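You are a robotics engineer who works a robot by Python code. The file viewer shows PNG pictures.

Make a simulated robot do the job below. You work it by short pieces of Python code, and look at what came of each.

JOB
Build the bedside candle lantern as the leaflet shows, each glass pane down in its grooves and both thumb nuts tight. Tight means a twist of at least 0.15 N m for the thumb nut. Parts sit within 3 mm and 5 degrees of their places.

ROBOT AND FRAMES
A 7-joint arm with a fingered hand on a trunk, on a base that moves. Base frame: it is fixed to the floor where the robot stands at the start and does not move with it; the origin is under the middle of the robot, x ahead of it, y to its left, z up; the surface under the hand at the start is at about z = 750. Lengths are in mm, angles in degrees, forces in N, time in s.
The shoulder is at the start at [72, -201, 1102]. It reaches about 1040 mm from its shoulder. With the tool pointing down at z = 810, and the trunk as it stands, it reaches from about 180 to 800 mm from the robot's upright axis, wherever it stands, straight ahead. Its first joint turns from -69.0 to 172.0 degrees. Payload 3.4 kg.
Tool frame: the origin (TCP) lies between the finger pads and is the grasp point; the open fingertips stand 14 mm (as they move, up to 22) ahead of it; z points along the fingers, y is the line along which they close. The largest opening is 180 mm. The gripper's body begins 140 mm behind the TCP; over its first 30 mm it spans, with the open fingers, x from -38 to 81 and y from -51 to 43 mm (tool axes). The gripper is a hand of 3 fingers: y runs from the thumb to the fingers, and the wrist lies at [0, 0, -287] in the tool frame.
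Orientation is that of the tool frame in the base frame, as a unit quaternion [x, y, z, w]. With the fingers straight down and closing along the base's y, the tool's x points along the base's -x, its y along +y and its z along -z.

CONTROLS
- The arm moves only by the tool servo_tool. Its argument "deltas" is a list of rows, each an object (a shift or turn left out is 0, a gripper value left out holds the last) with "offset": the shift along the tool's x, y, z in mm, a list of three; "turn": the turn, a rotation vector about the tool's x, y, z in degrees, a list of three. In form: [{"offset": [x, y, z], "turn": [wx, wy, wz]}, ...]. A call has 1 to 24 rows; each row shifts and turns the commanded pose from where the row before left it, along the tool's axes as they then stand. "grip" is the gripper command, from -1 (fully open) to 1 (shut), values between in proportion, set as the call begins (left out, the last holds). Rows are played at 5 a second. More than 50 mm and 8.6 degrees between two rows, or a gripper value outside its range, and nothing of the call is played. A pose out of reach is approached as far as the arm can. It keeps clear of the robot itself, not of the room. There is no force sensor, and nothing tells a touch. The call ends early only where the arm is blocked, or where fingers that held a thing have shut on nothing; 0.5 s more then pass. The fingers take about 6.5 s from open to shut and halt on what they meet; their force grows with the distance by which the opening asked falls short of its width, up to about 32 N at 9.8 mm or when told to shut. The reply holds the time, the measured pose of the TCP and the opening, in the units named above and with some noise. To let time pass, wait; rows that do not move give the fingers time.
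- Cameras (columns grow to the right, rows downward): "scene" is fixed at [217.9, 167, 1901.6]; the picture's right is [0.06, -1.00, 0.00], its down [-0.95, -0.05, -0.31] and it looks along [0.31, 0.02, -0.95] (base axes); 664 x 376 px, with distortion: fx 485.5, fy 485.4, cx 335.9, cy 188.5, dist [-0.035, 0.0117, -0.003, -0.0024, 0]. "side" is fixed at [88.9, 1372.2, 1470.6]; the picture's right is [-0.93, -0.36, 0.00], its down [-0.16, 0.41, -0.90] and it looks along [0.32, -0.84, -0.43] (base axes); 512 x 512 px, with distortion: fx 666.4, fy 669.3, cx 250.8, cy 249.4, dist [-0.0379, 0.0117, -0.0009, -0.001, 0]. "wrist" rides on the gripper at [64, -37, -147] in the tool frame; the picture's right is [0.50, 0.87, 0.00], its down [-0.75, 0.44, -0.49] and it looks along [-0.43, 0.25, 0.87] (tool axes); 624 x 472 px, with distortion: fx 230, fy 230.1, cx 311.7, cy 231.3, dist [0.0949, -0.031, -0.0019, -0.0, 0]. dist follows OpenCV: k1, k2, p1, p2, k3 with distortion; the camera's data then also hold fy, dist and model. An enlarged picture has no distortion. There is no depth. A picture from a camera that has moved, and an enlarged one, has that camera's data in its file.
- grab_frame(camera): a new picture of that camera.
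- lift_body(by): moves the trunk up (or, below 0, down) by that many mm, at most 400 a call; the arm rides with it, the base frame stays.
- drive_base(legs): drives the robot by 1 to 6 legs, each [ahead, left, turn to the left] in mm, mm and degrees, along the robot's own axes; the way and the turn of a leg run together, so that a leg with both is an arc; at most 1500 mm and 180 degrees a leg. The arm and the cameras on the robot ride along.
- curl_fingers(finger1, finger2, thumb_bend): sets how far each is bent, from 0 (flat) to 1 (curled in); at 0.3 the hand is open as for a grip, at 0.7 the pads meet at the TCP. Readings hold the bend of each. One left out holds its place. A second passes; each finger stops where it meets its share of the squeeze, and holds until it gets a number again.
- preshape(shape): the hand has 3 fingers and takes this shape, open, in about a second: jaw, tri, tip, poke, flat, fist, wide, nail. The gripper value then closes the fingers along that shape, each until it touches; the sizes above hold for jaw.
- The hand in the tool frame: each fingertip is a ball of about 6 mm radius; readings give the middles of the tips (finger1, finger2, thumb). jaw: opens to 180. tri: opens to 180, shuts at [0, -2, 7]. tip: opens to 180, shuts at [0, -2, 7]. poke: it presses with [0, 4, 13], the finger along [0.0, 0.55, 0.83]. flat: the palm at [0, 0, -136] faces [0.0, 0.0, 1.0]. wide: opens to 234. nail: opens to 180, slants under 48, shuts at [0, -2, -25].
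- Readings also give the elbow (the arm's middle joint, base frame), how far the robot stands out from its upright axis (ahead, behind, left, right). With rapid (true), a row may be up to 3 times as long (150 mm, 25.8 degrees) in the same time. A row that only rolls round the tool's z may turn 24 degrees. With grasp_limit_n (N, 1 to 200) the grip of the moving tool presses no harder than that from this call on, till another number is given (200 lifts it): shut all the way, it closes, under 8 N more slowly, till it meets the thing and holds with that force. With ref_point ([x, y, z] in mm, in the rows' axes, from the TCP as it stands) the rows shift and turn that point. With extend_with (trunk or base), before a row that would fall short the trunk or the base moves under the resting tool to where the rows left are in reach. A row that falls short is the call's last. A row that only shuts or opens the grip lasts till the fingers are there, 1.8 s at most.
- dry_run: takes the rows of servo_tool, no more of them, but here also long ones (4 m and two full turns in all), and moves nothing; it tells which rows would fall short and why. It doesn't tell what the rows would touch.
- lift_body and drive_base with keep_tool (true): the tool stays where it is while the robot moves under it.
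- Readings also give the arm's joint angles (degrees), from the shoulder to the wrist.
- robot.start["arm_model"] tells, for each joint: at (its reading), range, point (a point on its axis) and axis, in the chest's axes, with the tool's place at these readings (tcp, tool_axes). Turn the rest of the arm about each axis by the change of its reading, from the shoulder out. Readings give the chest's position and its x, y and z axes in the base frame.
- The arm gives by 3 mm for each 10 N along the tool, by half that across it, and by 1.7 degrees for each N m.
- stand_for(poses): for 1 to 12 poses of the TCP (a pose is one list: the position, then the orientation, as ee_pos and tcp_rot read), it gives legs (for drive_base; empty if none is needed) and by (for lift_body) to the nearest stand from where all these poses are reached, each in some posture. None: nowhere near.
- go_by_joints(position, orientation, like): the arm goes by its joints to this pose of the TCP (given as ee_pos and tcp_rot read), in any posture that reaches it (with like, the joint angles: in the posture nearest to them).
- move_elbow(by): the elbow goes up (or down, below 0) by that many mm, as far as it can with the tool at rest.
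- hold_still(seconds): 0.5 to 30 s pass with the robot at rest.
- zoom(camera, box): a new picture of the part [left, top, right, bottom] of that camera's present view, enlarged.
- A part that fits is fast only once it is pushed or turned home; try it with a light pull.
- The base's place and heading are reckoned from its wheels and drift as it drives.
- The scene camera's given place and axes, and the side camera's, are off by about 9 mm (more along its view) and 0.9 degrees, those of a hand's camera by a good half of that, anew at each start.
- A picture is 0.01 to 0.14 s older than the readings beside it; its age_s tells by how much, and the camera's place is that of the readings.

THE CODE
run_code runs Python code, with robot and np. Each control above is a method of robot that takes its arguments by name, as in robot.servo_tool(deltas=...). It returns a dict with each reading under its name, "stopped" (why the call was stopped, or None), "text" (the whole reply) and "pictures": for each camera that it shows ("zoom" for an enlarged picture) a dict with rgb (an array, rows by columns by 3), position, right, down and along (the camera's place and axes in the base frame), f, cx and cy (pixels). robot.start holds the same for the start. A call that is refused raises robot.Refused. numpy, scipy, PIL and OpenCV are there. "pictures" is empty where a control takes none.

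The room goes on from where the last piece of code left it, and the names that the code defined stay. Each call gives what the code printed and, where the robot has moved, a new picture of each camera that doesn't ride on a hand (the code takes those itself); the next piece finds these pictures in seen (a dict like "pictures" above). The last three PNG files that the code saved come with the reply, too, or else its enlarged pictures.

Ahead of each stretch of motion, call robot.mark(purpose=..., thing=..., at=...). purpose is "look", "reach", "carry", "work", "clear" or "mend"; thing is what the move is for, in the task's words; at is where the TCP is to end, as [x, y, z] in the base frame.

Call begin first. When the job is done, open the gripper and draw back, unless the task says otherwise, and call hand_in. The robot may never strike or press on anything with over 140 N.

Request:
begin()

```text
The code runs in /workdir/runs/start0.
time: 0.0
ee_pos: [395.5, -169.8, 1093.3]
tcp_rot: [0.0, 1.0, 0.001, 0.0]
grip_width: 179.9
shape: jaw
bend: [0.3, 0.3, 0.3]
fingertips: [[82.6, 48.0, 6.2], [-82.6, 47.9, 7.0], [0.2, -96.1, 6.5]]
joint angles: [4.2, 144.6, 27.3, 114.4, -34.8, 79.8, 126.3]
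elbow: [132.6, -413.1, 1420.9]
trunk travel left (down, up): [-211.0, 331.0]
robot x, y, heading: [2.1, -1.6, -0.1]
stands out: [487.0, 255.0, 235.0, 502.0]
chest position: [55.3, -3.6, 1104.5]
chest axes: [[0.9842, 0.0007, -0.1772], [0.0, 1.0, 0.004], [0.1772, -0.004, 0.9842]]
at 0 s; pictures: scene, side
```

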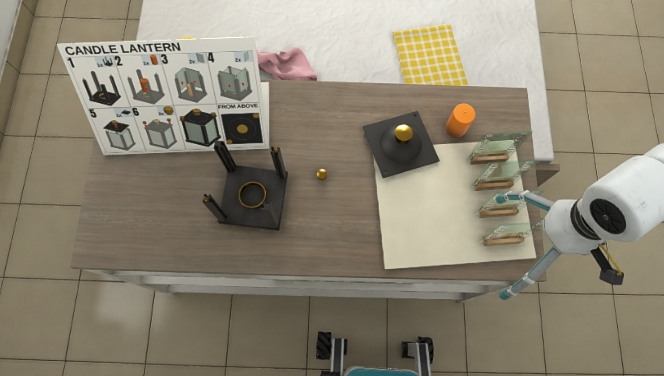

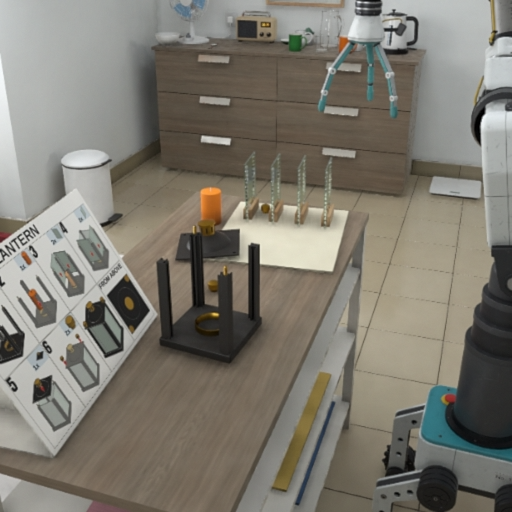

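```python
from PIL import Image
import json
def save(p,name):
    Image.fromarray(np.asarray(p['rgb']).astype(np.uint8)).save(name)
def Z(cam,box,name):
    r=robot.zoom(camera=cam,box=box); p=r['pictures']['zoom']; save(p,name); return p
z1=Z('scene',[50,30,170,160],'a.png')
z2=Z('scene',[150,30,280,160],'b.png')
z3=Z('side',[0,180,170,460],'c.png')
print({k:(v if k!='rgb' else v.shape) for k,v in z1.items()})
print(robot.start.keys()); print(robot.start['arm_model']); print(robot.start['text'])
```

```text
{'position': array([ 217.9,  167. , 1901.6]), 'right': array([ 0.0573, -0.9984,  0.    ]), 'down': array([-0.9497, -0.0545, -0.3084]), 'along': array([ 0.3079,  0.0177, -0.9513]), 'f': 1395.6, 'cx': 984.6, 'cy': 457.8, 'age_s': 0.113, 'rgb': (377, 664, 3)}
dict_keys(['stopped', 'text', 'time', 'ee_pos', 'tcp_rot', 'grip_width', 'shape', 'bend', 'fingertips', 'joint angles', 'elbow', 'trunk travel left (down, up)', 'robot x, y, heading', 'stands out', 'chest position', 'chest axes', 'pictures', 'arm_model'])
{'at': [4.18, 144.56, 27.33, 114.42, -34.83, 79.81, 126.26], 'range': [[-66.0, 170.0], [-23.0, 147.0], [-147.0, 147.0], [2.0, 144.0], [-164.0, 164.0], [-115.0, 115.0], [-172.0, 172.0]], 'point': [[16.8, -121.6, 0.7], [16.8, -196.5, 1.0], [9.6, -263.1, 95.0], [20.7, -406.3, 325.1], [122.9, -352.3, 349.3], [281.1, -158.8, 333.4], [290.9, -159.1, 279.3]], 'axis': [[-0.0007, -1.0, 0.004], [-0.9971, 0.0004, -0.0757], [-0.0621, -0.5765, 0.8147], [-0.4963, 0.7261, 0.476], [0.8141, 0.5796, -0.0353], [-0.5795, 0.8073, -0.1113], [0.1795, -0.0067, -0.9837]], 'slides': [False, False, False, False, False, False, False], 'tcp': [332.6, -160.7, 50.9], 'tool_axes': [[-0.9838, 0.0017, -0.1795], [0.0029, 1.0, -0.0063], [0.1795, -0.0067, -0.9837]]}
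time: 0.0
ee_pos: [395.5, -169.8, 1093.3]
tcp_rot: [0.0, 1.0, 0.001, 0.0]
grip_width: 179.9
shape: jaw
bend: [0.3, 0.3, 0.3]
fingertips: [[82.6, 48.0, 6.2], [-82.6, 47.9, 7.0], [0.2, -96.1, 6.5]]
joint angles: [4.2, 144.6, 27.3, 114.4, -34.8, 79.8, 126.3]
elbow: [132.6, -413.1, 1420.9]
trunk travel left (down, up): [-211.0, 331.0]
robot x, y, heading: [2.1, -1.6, -0.1]
stands out: [487.0, 255.0, 235.0, 502.0]
chest position: [55.3, -3.6, 1104.5]
chest axes: [[0.9842, 0.0007, -0.1772], [0.0, 1.0, 0.004], [0.1772, -0.004, 0.9842]]
at 0 s; pictures: a.png, b.png, c.png
```

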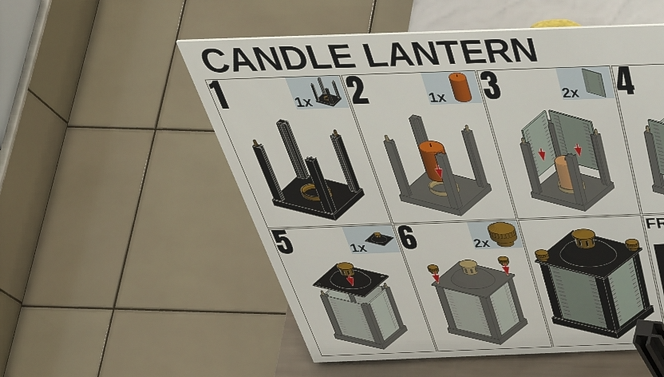

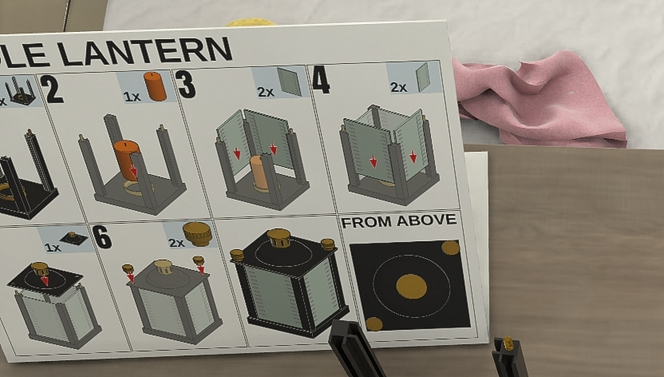

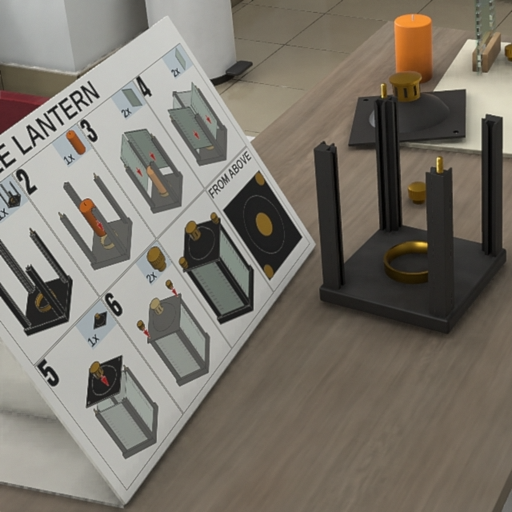

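```python
zs_frame=Z('scene',[190,135,300,235],'a.png')
zs_roof=Z('scene',[355,95,485,185],'b.png')
zs_panes=Z('scene',[440,125,560,255],'c.png')
for z in (zs_frame,zs_roof,zs_panes): print(z['f'],z['cx'],z['cy'],z['rgb'].shape)
```

```text
1824.6 674.0 200.8 (377, 664, 3)
2022.2 -20.3 390.6 (377, 664, 3)
1392.2 -143.0 182.7 (377, 664, 3)
at 0 s; pictures: a.png, b.png, c.png
```

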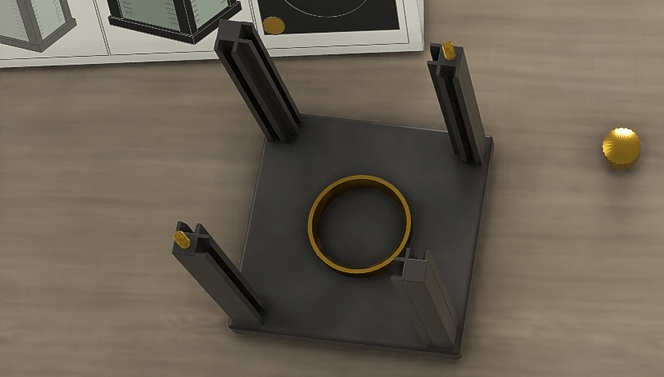

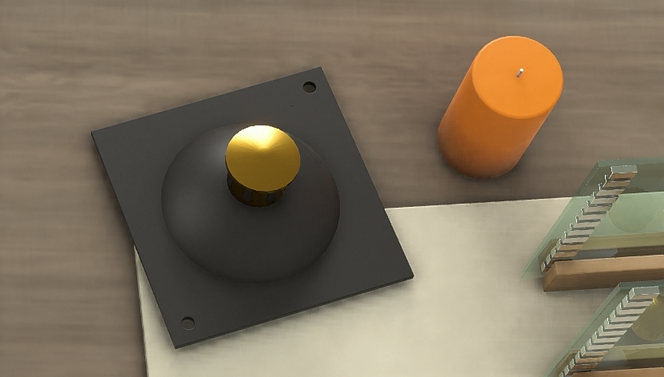

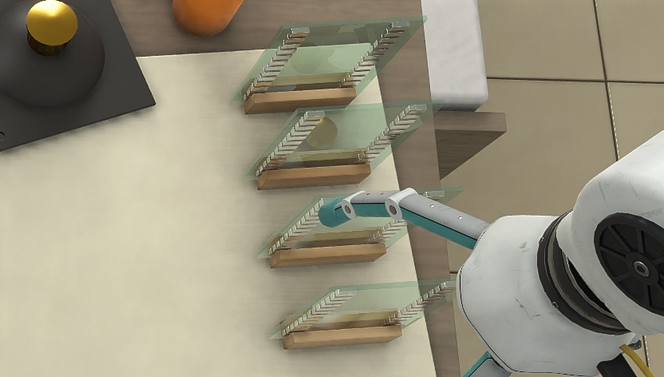

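```python
zd_frame=Z('side',[145,225,285,365],'a.png')
zd_roof=Z('side',[168,180,258,270],'b.png')
zd_panes=Z('side',[235,140,345,250],'c.png')
for z in (zd_frame,zd_roof,zd_panes): print(z['f'],z['cx'],z['cy'],z['rgb'].shape)
```

```text
2433.0 386.8 89.6 (512, 512, 3)
3792.6 471.1 394.2 (512, 512, 3)
3095.5 73.5 507.8 (512, 512, 3)
at 0 s; pictures: a.png, b.png, c.png
```

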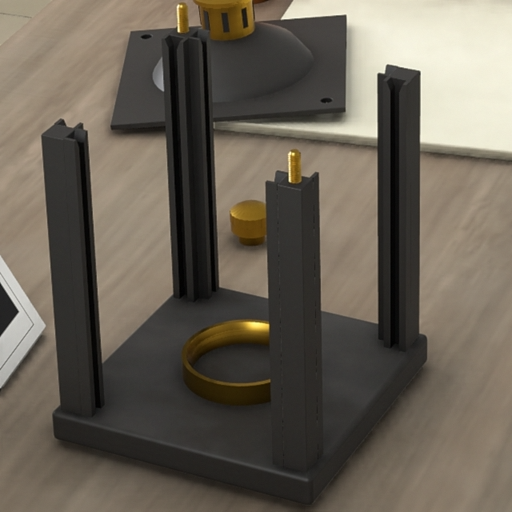

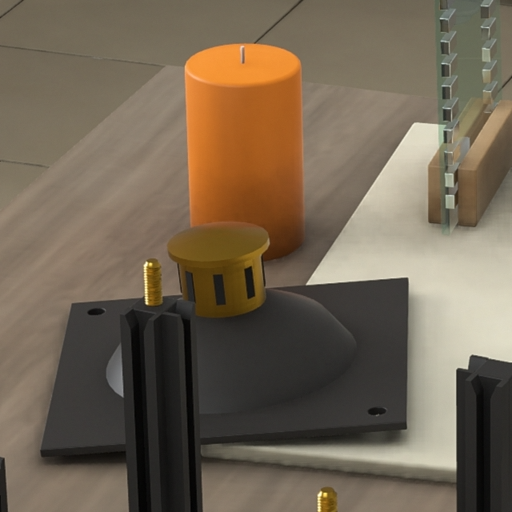

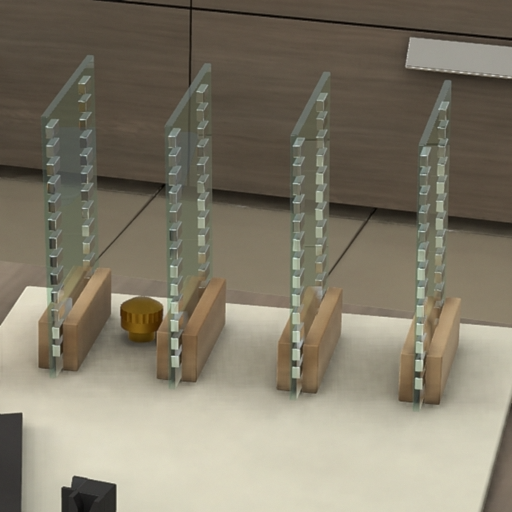

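```python
a=Z('scene',[160,48,260,106],'a.png')
b=Z('scene',[165,100,275,155],'b.png')
c=Z('scene',[85,100,195,155],'c.png')
print(a['f'],b['f'])
```

```text
3136.2 2923.1
at 0 s; pictures: a.png, b.png, c.png
```

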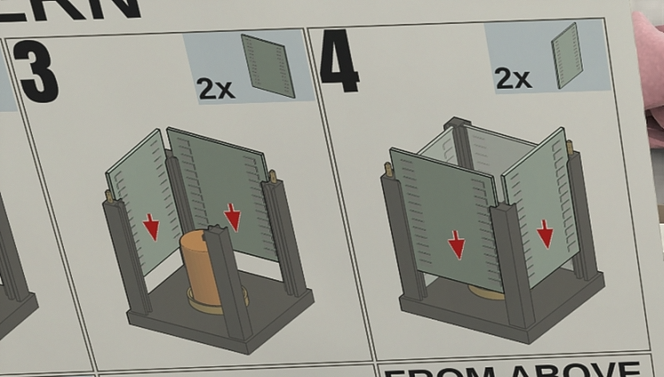

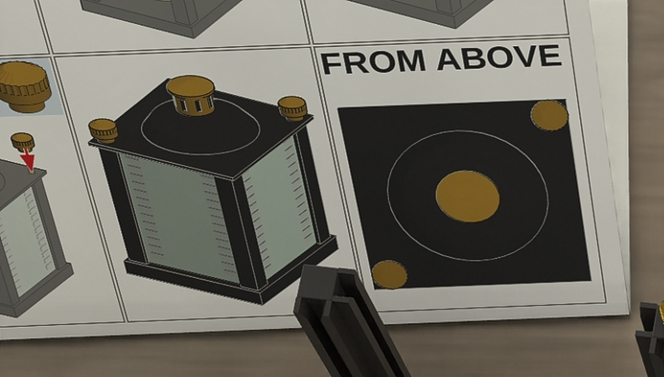

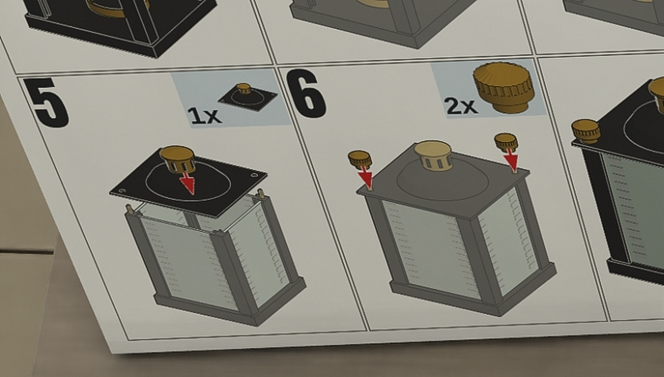

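```python
zs_p12=Z('scene',[450,128,560,190],'a.png')
zs_p34=Z('scene',[450,188,560,250],'b.png')
w0=robot.grab_frame(camera='wrist')['pictures']['wrist']; save(w0,'c.png')
print({k:(v if k!='rgb' else v.shape) for k,v in w0.items()})
print({k:(v if k!='rgb' else v.shape) for k,v in robot.start['pictures']['scene'].items()})
```

```text
{'position': array([ 330.8, -208. , 1241.1]), 'right': array([-0.4989,  0.8667,  0.0016]), 'down': array([0.7543, 0.4334, 0.4933]), 'along': array([ 0.4269,  0.2473, -0.8699]), 'f': 230.0, 'cx': 311.7, 'cy': 231.3, 'fy': 230.1, 'dist': array([ 0.0949, -0.031 , -0.0019, -0.    ,  0.    ]), 'model': 'radial', 'age_s': 0.116, 'rgb': (472, 624, 3)}
{'position': array([ 217.9,  167. , 1901.6]), 'right': array([ 0.0573, -0.9984,  0.    ]), 'down': array([-0.9497, -0.0545, -0.3084]), 'along': array([ 0.3079,  0.0177, -0.9513]), 'f': 485.5, 'cx': 335.9, 'cy': 188.5, 'fy': 485.4, 'dist': array([-0.035 ,  0.0117, -0.003 , -0.0024,  0.    ]), 'model': 'radial', 'age_s': 0.113, 'rgb': (376, 664, 3)}
at 0 s; pictures: a.png, b.png, c.png
```

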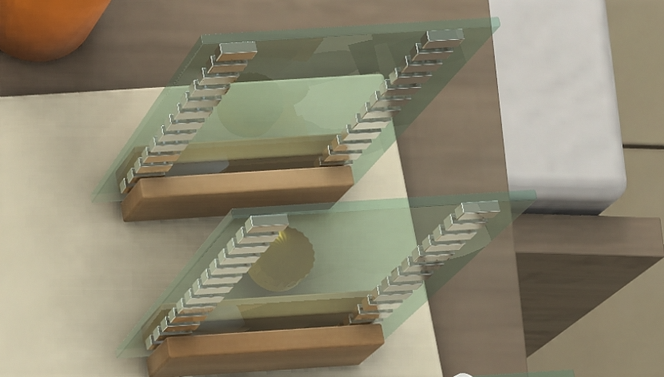

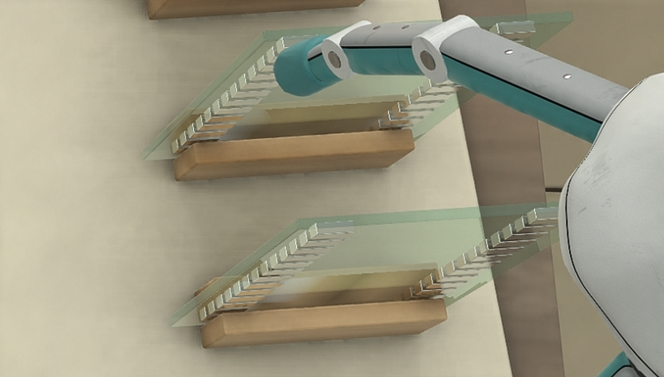

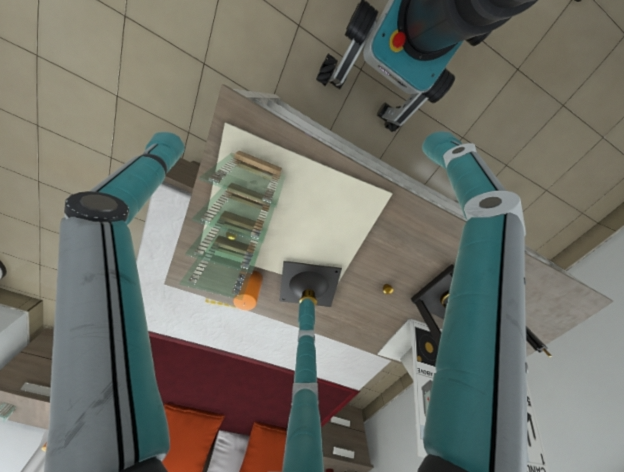

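```python
import cv2, pickle
from scipy.spatial.transform import Rotation as Rot
from scipy.optimize import least_squares
np.set_printoptions(precision=2,suppress=True,linewidth=160)
def camR(p):
    M=np.array([p['right'],p['down'],p['along']],float).T
    U,_,Vt=np.linalg.svd(M); return U@Vt
def ray(p,u,v):
    if 'dist' in p and p.get('dist') is not None:
        K=np.array([[p['f'],0,p['cx']],[0,p.get('fy',p['f']),p['cy']],[0,0,1.]])
        x,y=cv2.undistortPoints(np.array([[[u,v]]],float),K,np.array(p['dist'],float))[0,0]
    else:
        x,y=(u-p['cx'])/p['f'],(v-p['cy'])/p.get('fy',p['f'])
    d=camR(p)@np.array([x,y,1.]); return np.array(p['position'],float),d/np.linalg.norm(d)
def proj(p,X):
    X=np.atleast_2d(np.array(X,float)); c=(X-np.array(p['position']))@camR(p)
    K=np.array([[p['f'],0,p['cx']],[0,p.get('fy',p['f']),p['cy']],[0,0,1.]])
    dist=np.array(p['dist'],float) if p.get('dist') is not None else np.zeros(5)
    return cv2.projectPoints(c,np.zeros(3),np.zeros(3),K,dist)[0][:,0,:]
def onz(p,u,v,z):
    o,d=ray(p,u,v); return o+d*(z-o[2])/d[2]
def tri(*obs):
    A=np.zeros((3,3));b=np.zeros(3);rs=[]
    for p,u,v in obs:
        o,d=ray(p,u,v);M=np.eye(3)-np.outer(d,d);A+=M;b+=M@o;rs.append((o,M))
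    X=np.linalg.solve(A,b); return X,[round(float(np.linalg.norm(M@(X-o))),2) for o,M in rs]
def view(p,box,name,scale=4,gamma=1.0,step=10,pts=None,lines=None):
    l,t,r,b=[int(round(x)) for x in box]
    im=np.asarray(p['rgb']).astype(np.uint8)
    l=max(l,0);t=max(t,0);r=min(r,im.shape[1]);b=min(b,im.shape[0])
    c=im[t:b,l:r]
    if gamma!=1: c=(255*(c/255.)**gamma).astype(np.uint8)
    c=cv2.resize(c,None,fx=scale,fy=scale,interpolation=cv2.INTER_CUBIC)
    f=lambda u,v:(int(round(((u-l+0.5)*scale-0.5)*16)),int(round(((v-t+0.5)*scale-0.5)*16)))
    if lines is not None:
        for L in lines:
            for i in range(len(L)-1): cv2.line(c,f(*L[i]),f(*L[i+1]),(255,0,0),1,cv2.LINE_AA,4)
    if pts is not None:
        for u,v in pts: cv2.circle(c,f(u,v),40,(0,255,0),1,cv2.LINE_AA,4)
    o=np.full((c.shape[0]+18,c.shape[1]+32,3),255,np.uint8); o[18:,32:]=c
    for u in range((l+step-1)//step*step,r,step):
        x=int((u-l+0.5)*scale)+32; cv2.line(o,(x,12),(x,22),(255,0,0),1); cv2.putText(o,str(u),(x-11,10),cv2.FONT_HERSHEY_SIMPLEX,0.36,(0,0,0),1,cv2.LINE_AA)
    for v in range((t+step-1)//step*step,b,step):
        y=int((v-t+0.5)*scale)+18; cv2.line(o,(26,y),(37,y),(255,0,0),1); cv2.putText(o,str(v),(0,y+4),cv2.FONT_HERSHEY_SIMPLEX,0.36,(0,0,0),1,cv2.LINE_AA)
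    if name: Image.fromarray(o).save(name)
    return o
def tile(ims,name,cols=2):
    h=max(i.shape[0] for i in ims);w=max(i.shape[1] for i in ims);rows=(len(ims)+cols-1)//cols
    o=np.full((h*rows,w*cols,3),255,np.uint8)
    for k,i in enumerate(ims): o[k//cols*h:k//cols*h+i.shape[0],k%cols*w:k%cols*w+i.shape[1]]=i
    Image.fromarray(o).save(name)
sA=Z('scene',[195,134,305,196],'t.png'); sB=Z('scene',[190,176,300,238],'t.png')
dA=Z('side',[150,220,270,290],'t.png'); dB=Z('side',[152,290,268,365],'t.png')
view(sA,[0,0,664,377],'a.png',2,0.6,20); view(sB,[0,0,664,377],'b.png',2,0.6,20); view(dA,[0,100,512,400],'c.png',3,0.6,20)
print(tri((zs_frame,447,44),(zd_frame,182,4)),tri((zs_frame,179,234),(zd_frame,294,150)))
```

```text
(array([609.23, 317.03, 954.71]), [0.19, 0.19]) (array([489.14, 451.15, 955.15]), [0.82, 0.82])
at 0 s; pictures: a.png, b.png, c.png
```

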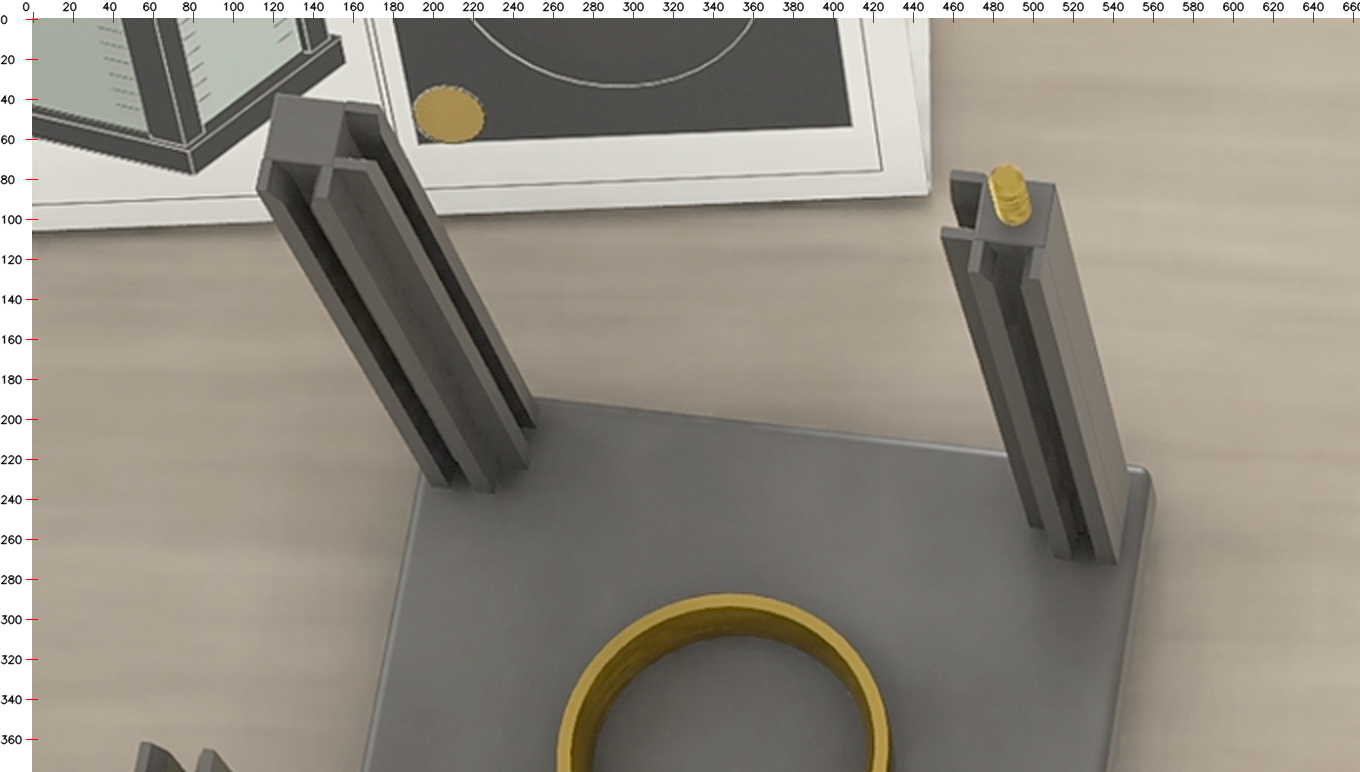

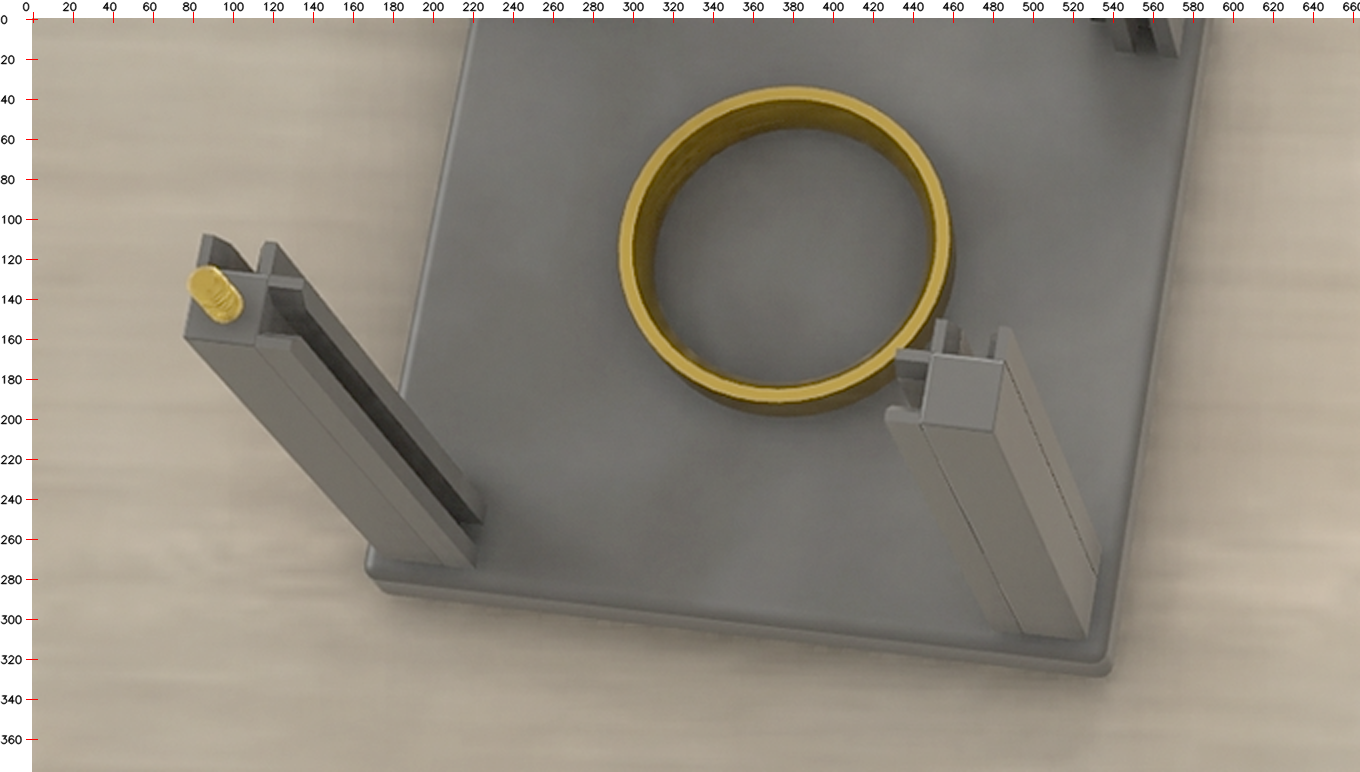

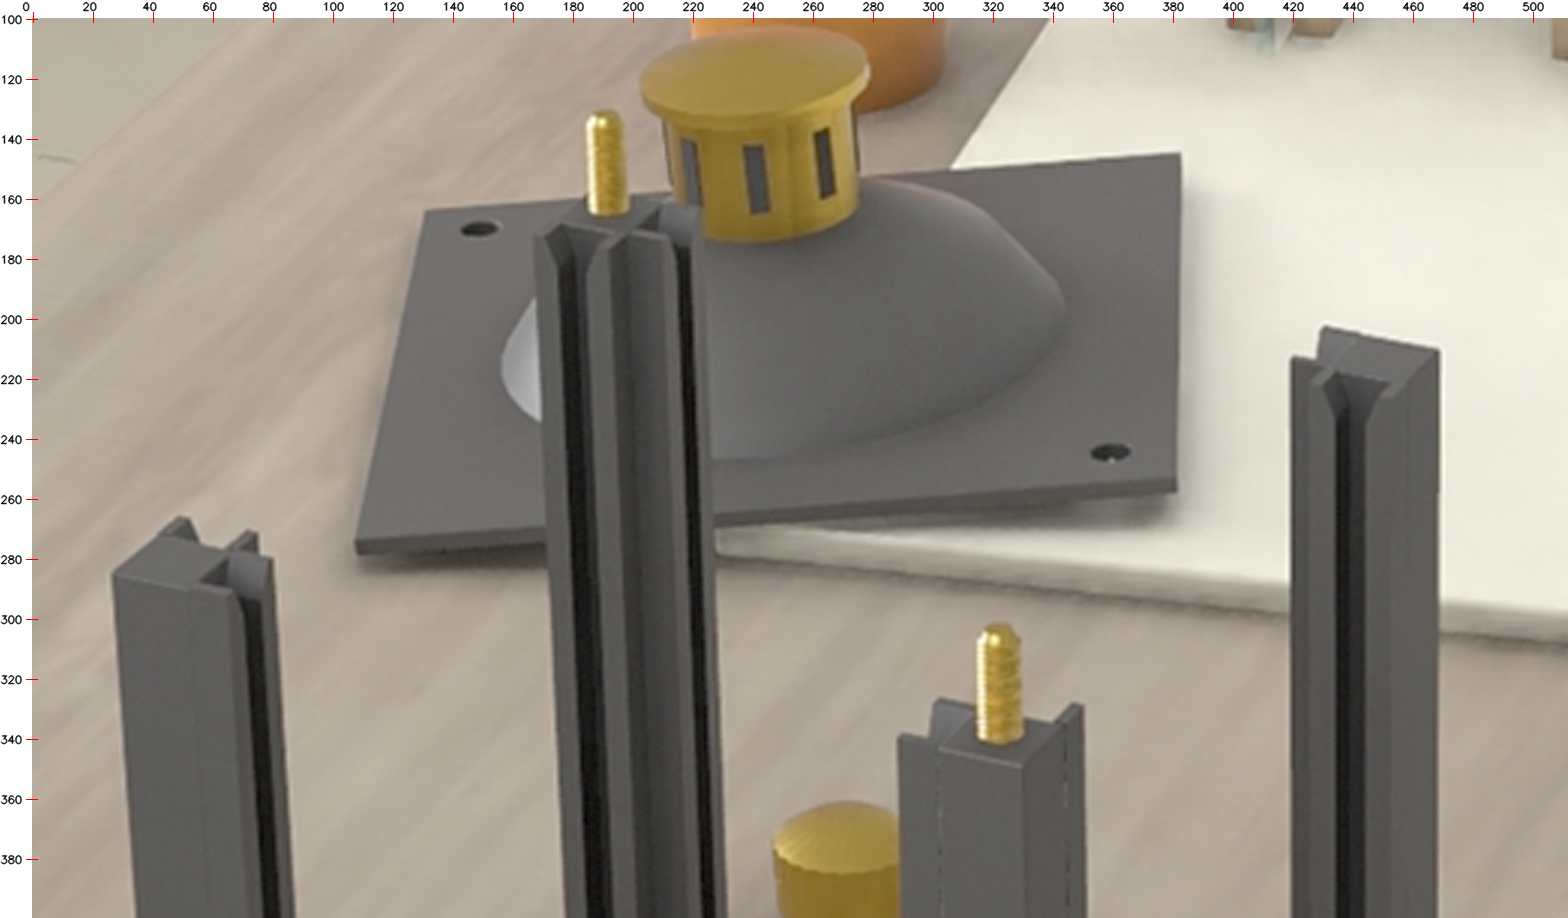

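```python
sH0=Z('scene',[480,180,620,310],'t.png'); dH0=Z('side',[310,20,410,120],'t.png')
w0_roof=Z('wrist',[225,245,350,330],'t.png'); w0_pan=Z('wrist',[170,140,300,305],'t.png'); w0_fr=Z('wrist',[370,250,480,350],'t.png'); w0_fr2=Z('wrist',[480,300,584,378],'t.png')
view(sH0,[100,0,600,377],'a.png',2.5,1,20); view(dH0,[0,0,512,512],'b.png',2,1,20); view(w0_roof,[0,0,624,472],'c.png',2,0.7,20)
r0=robot.grab_frame(camera='wrist'); print({k:v for k,v in r0.items() if k not in('pictures',)})
print({k:(v if k!='rgb' else v.shape) for k,v in w0_roof.items()})
```

```text
{'stopped': None, 'text': 'taken', 'taken': ''}
{'position': array([ 330.8, -208. , 1241.1]), 'right': array([-0.5 ,  0.87,  0.  ]), 'down': array([0.75, 0.43, 0.49]), 'along': array([ 0.43,  0.25, -0.87]), 'f': 1158.6, 'cx': 431.4, 'cy': -43.7, 'age_s': 0.116, 'rgb': (471, 624, 3)}
at 0 s; pictures: a.png, b.png, c.png
```

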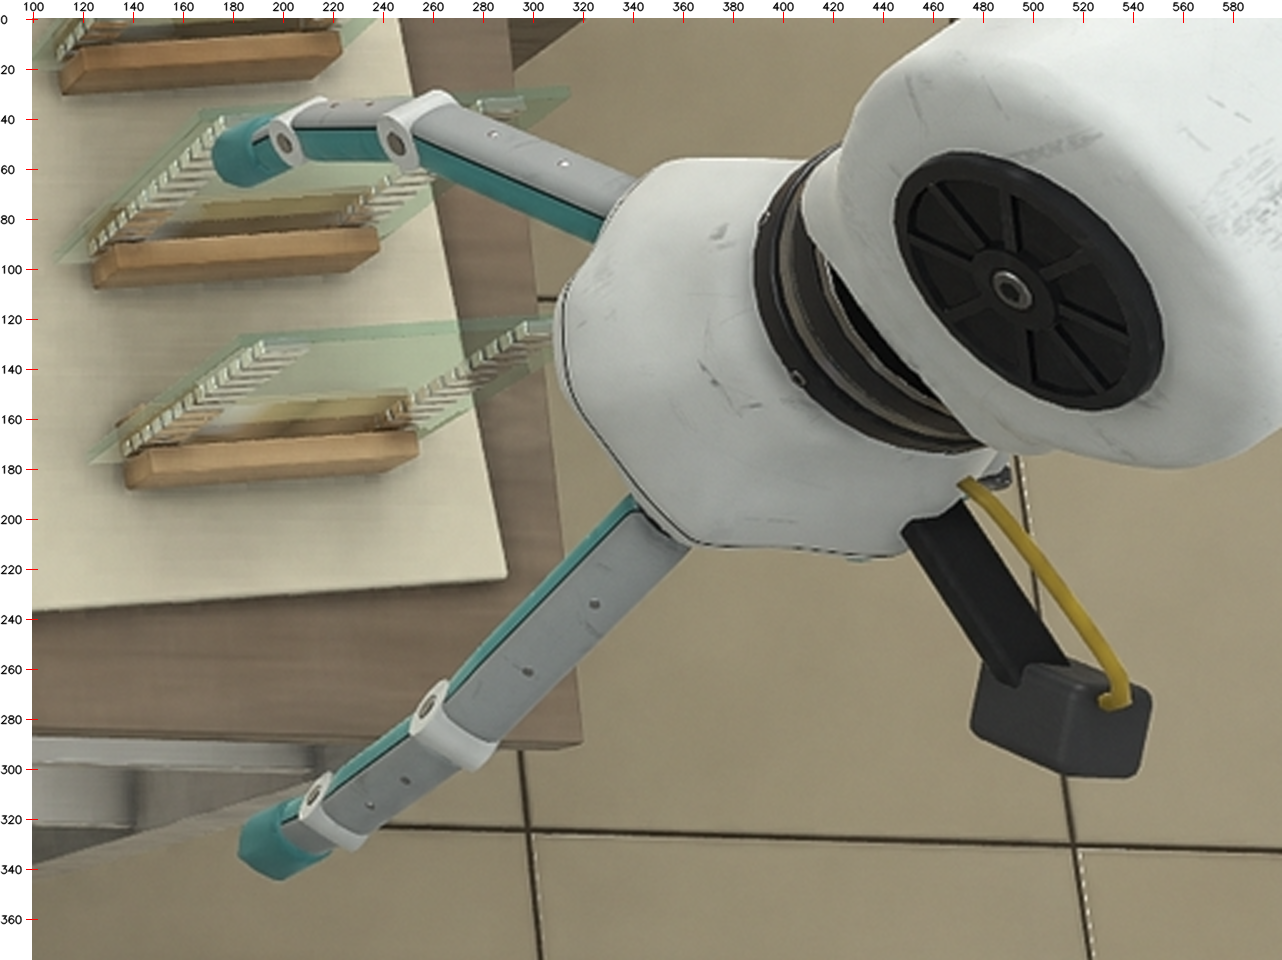

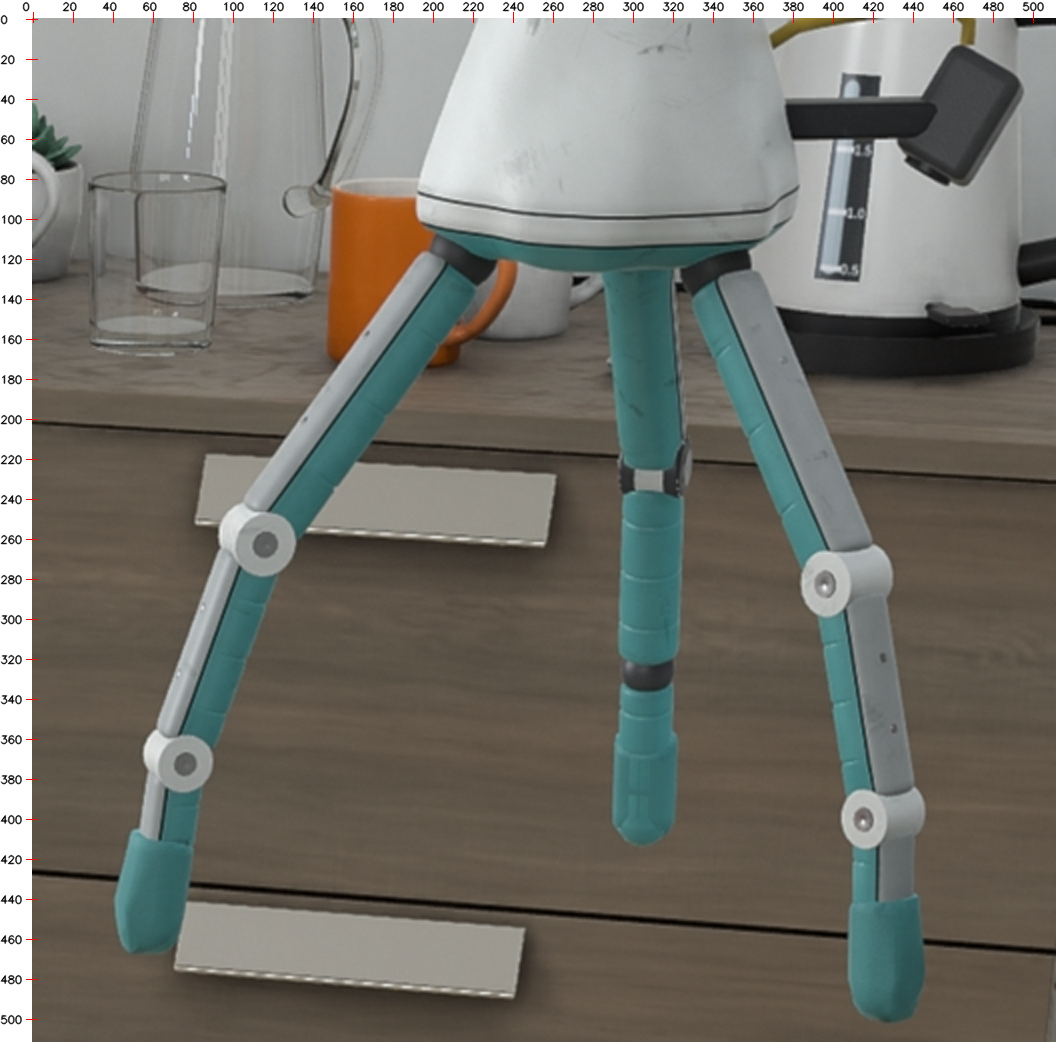

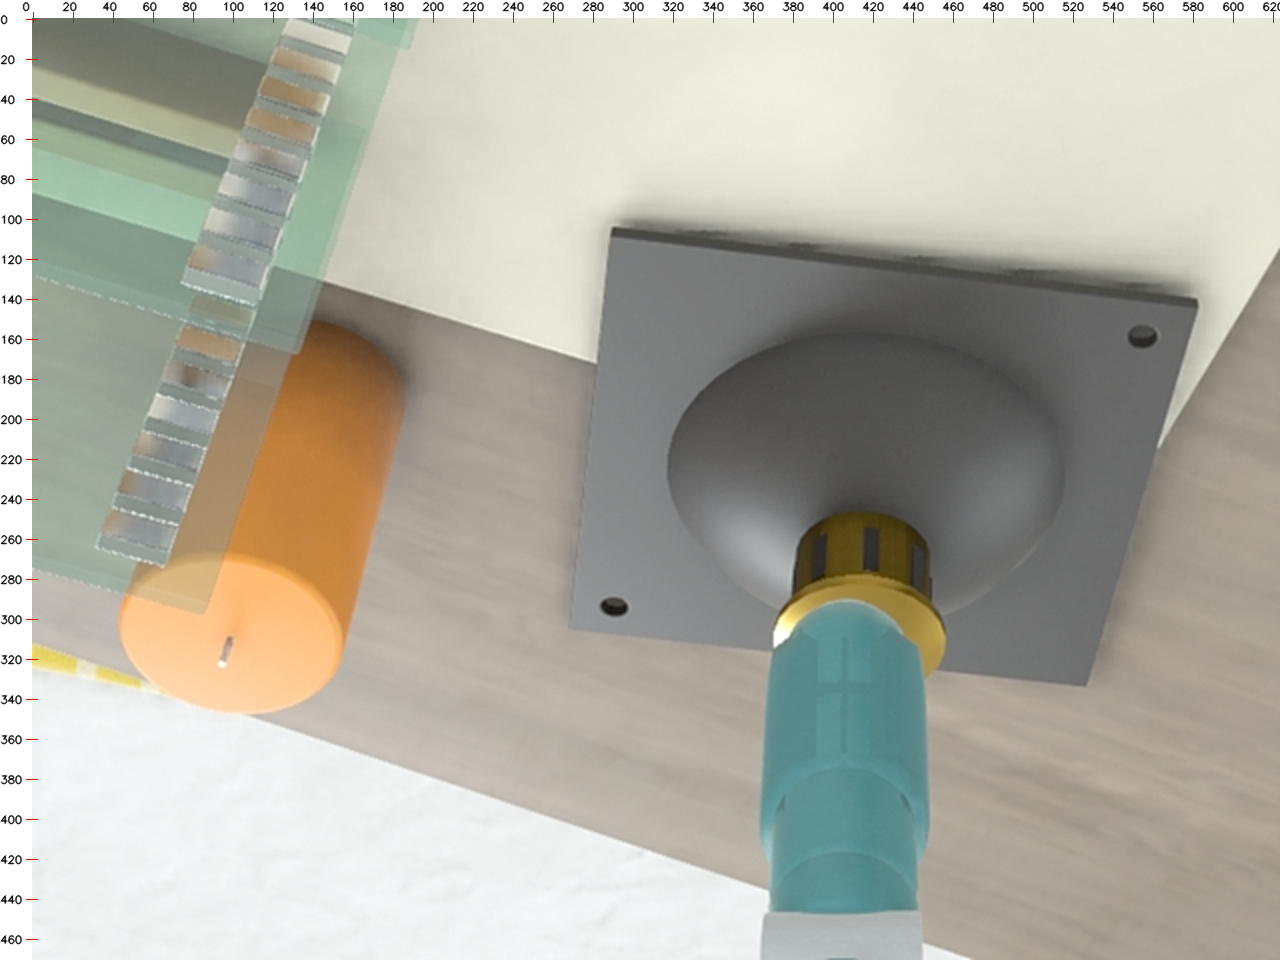

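```python
view(w0_pan,[80,0,560,472],'a.png',2.2,0.9,20); view(w0_fr,[0,0,624,472],'b.png',2,0.7,20); view(w0_fr2,[0,0,624,472],'c.png',2,0.7,20)
```

```text
at 0 s; pictures: a.png, b.png, c.png
```

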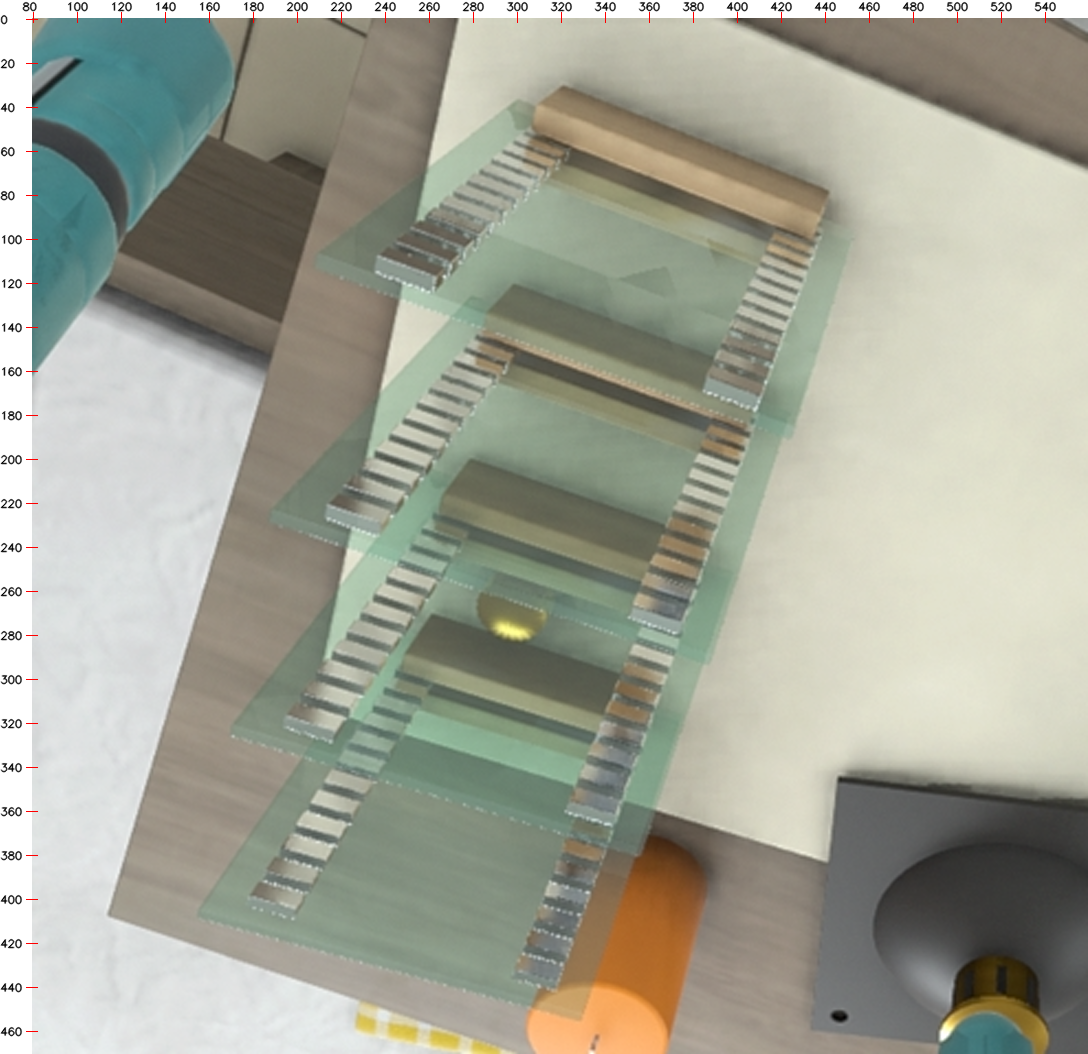

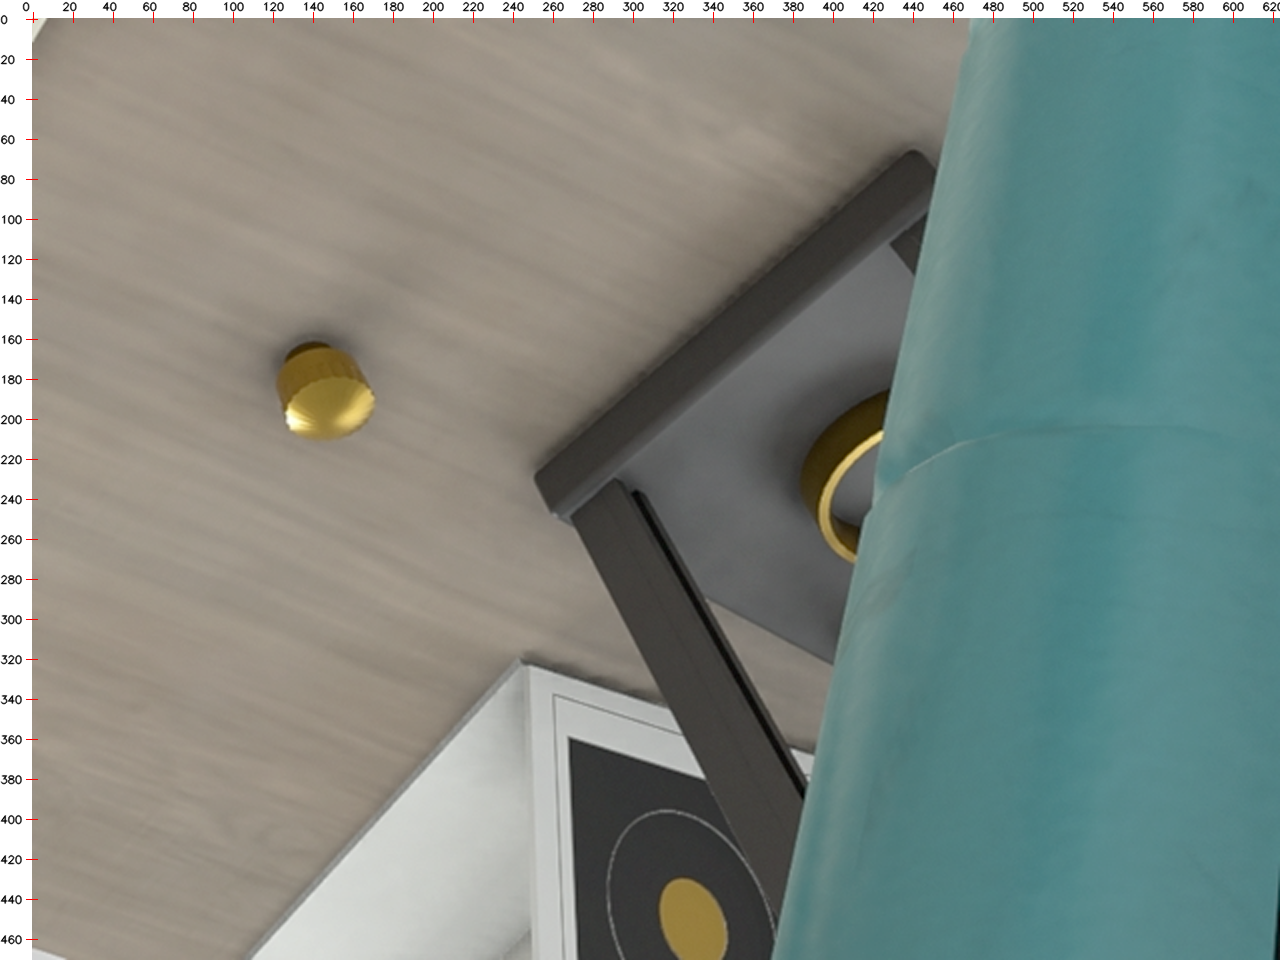

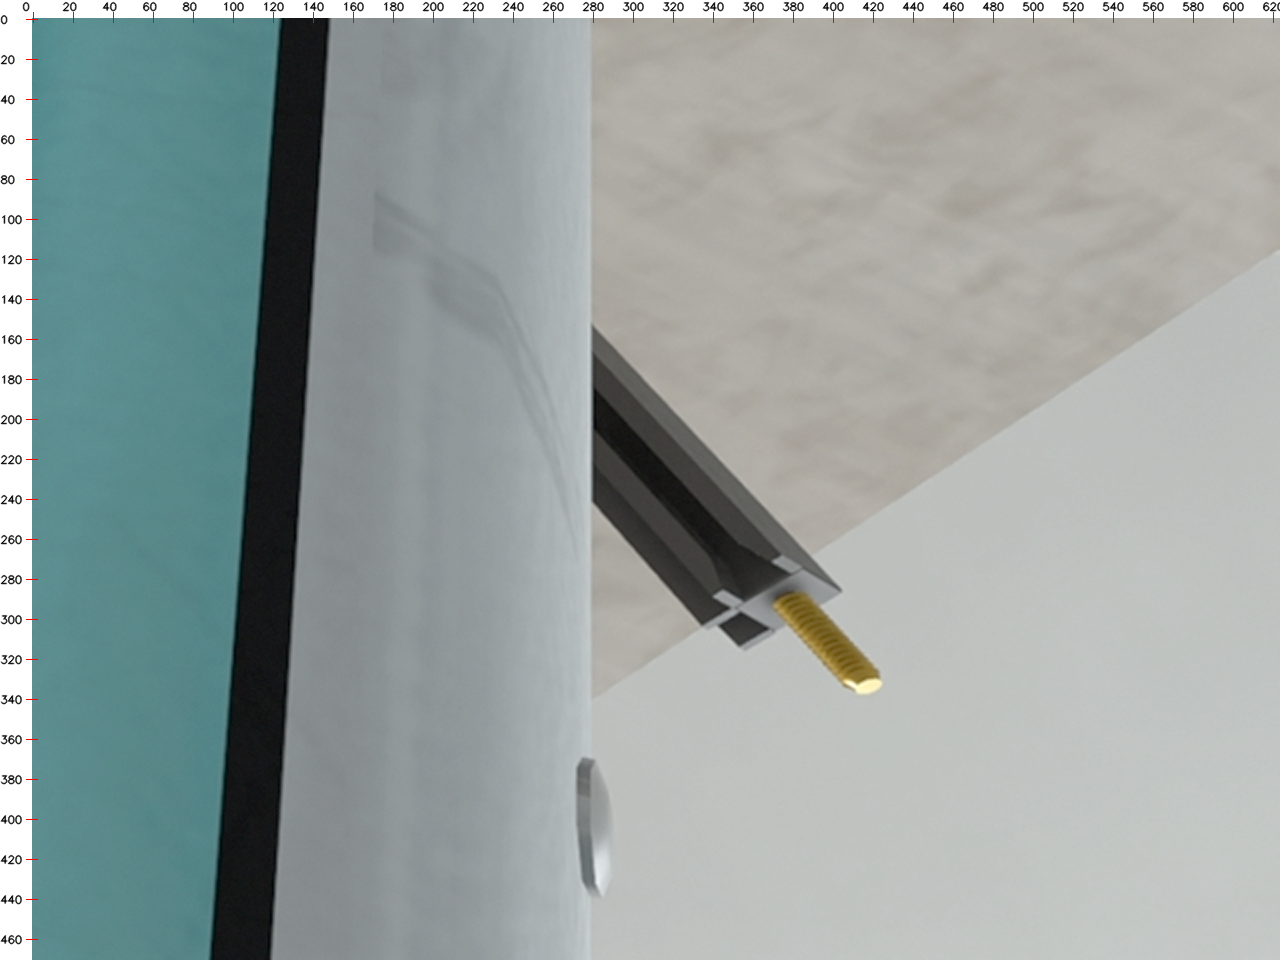

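```python
view(zs_roof,[60,20,664,377],'a.png',2.4,0.7,20); view(zd_roof,[0,20,512,480],'b.png',2.2,0.7,20); view(zd_panes,[0,40,512,440],'c.png',2.6,0.9,20)
```

```text
at 0 s; pictures: a.png, b.png, c.png
```

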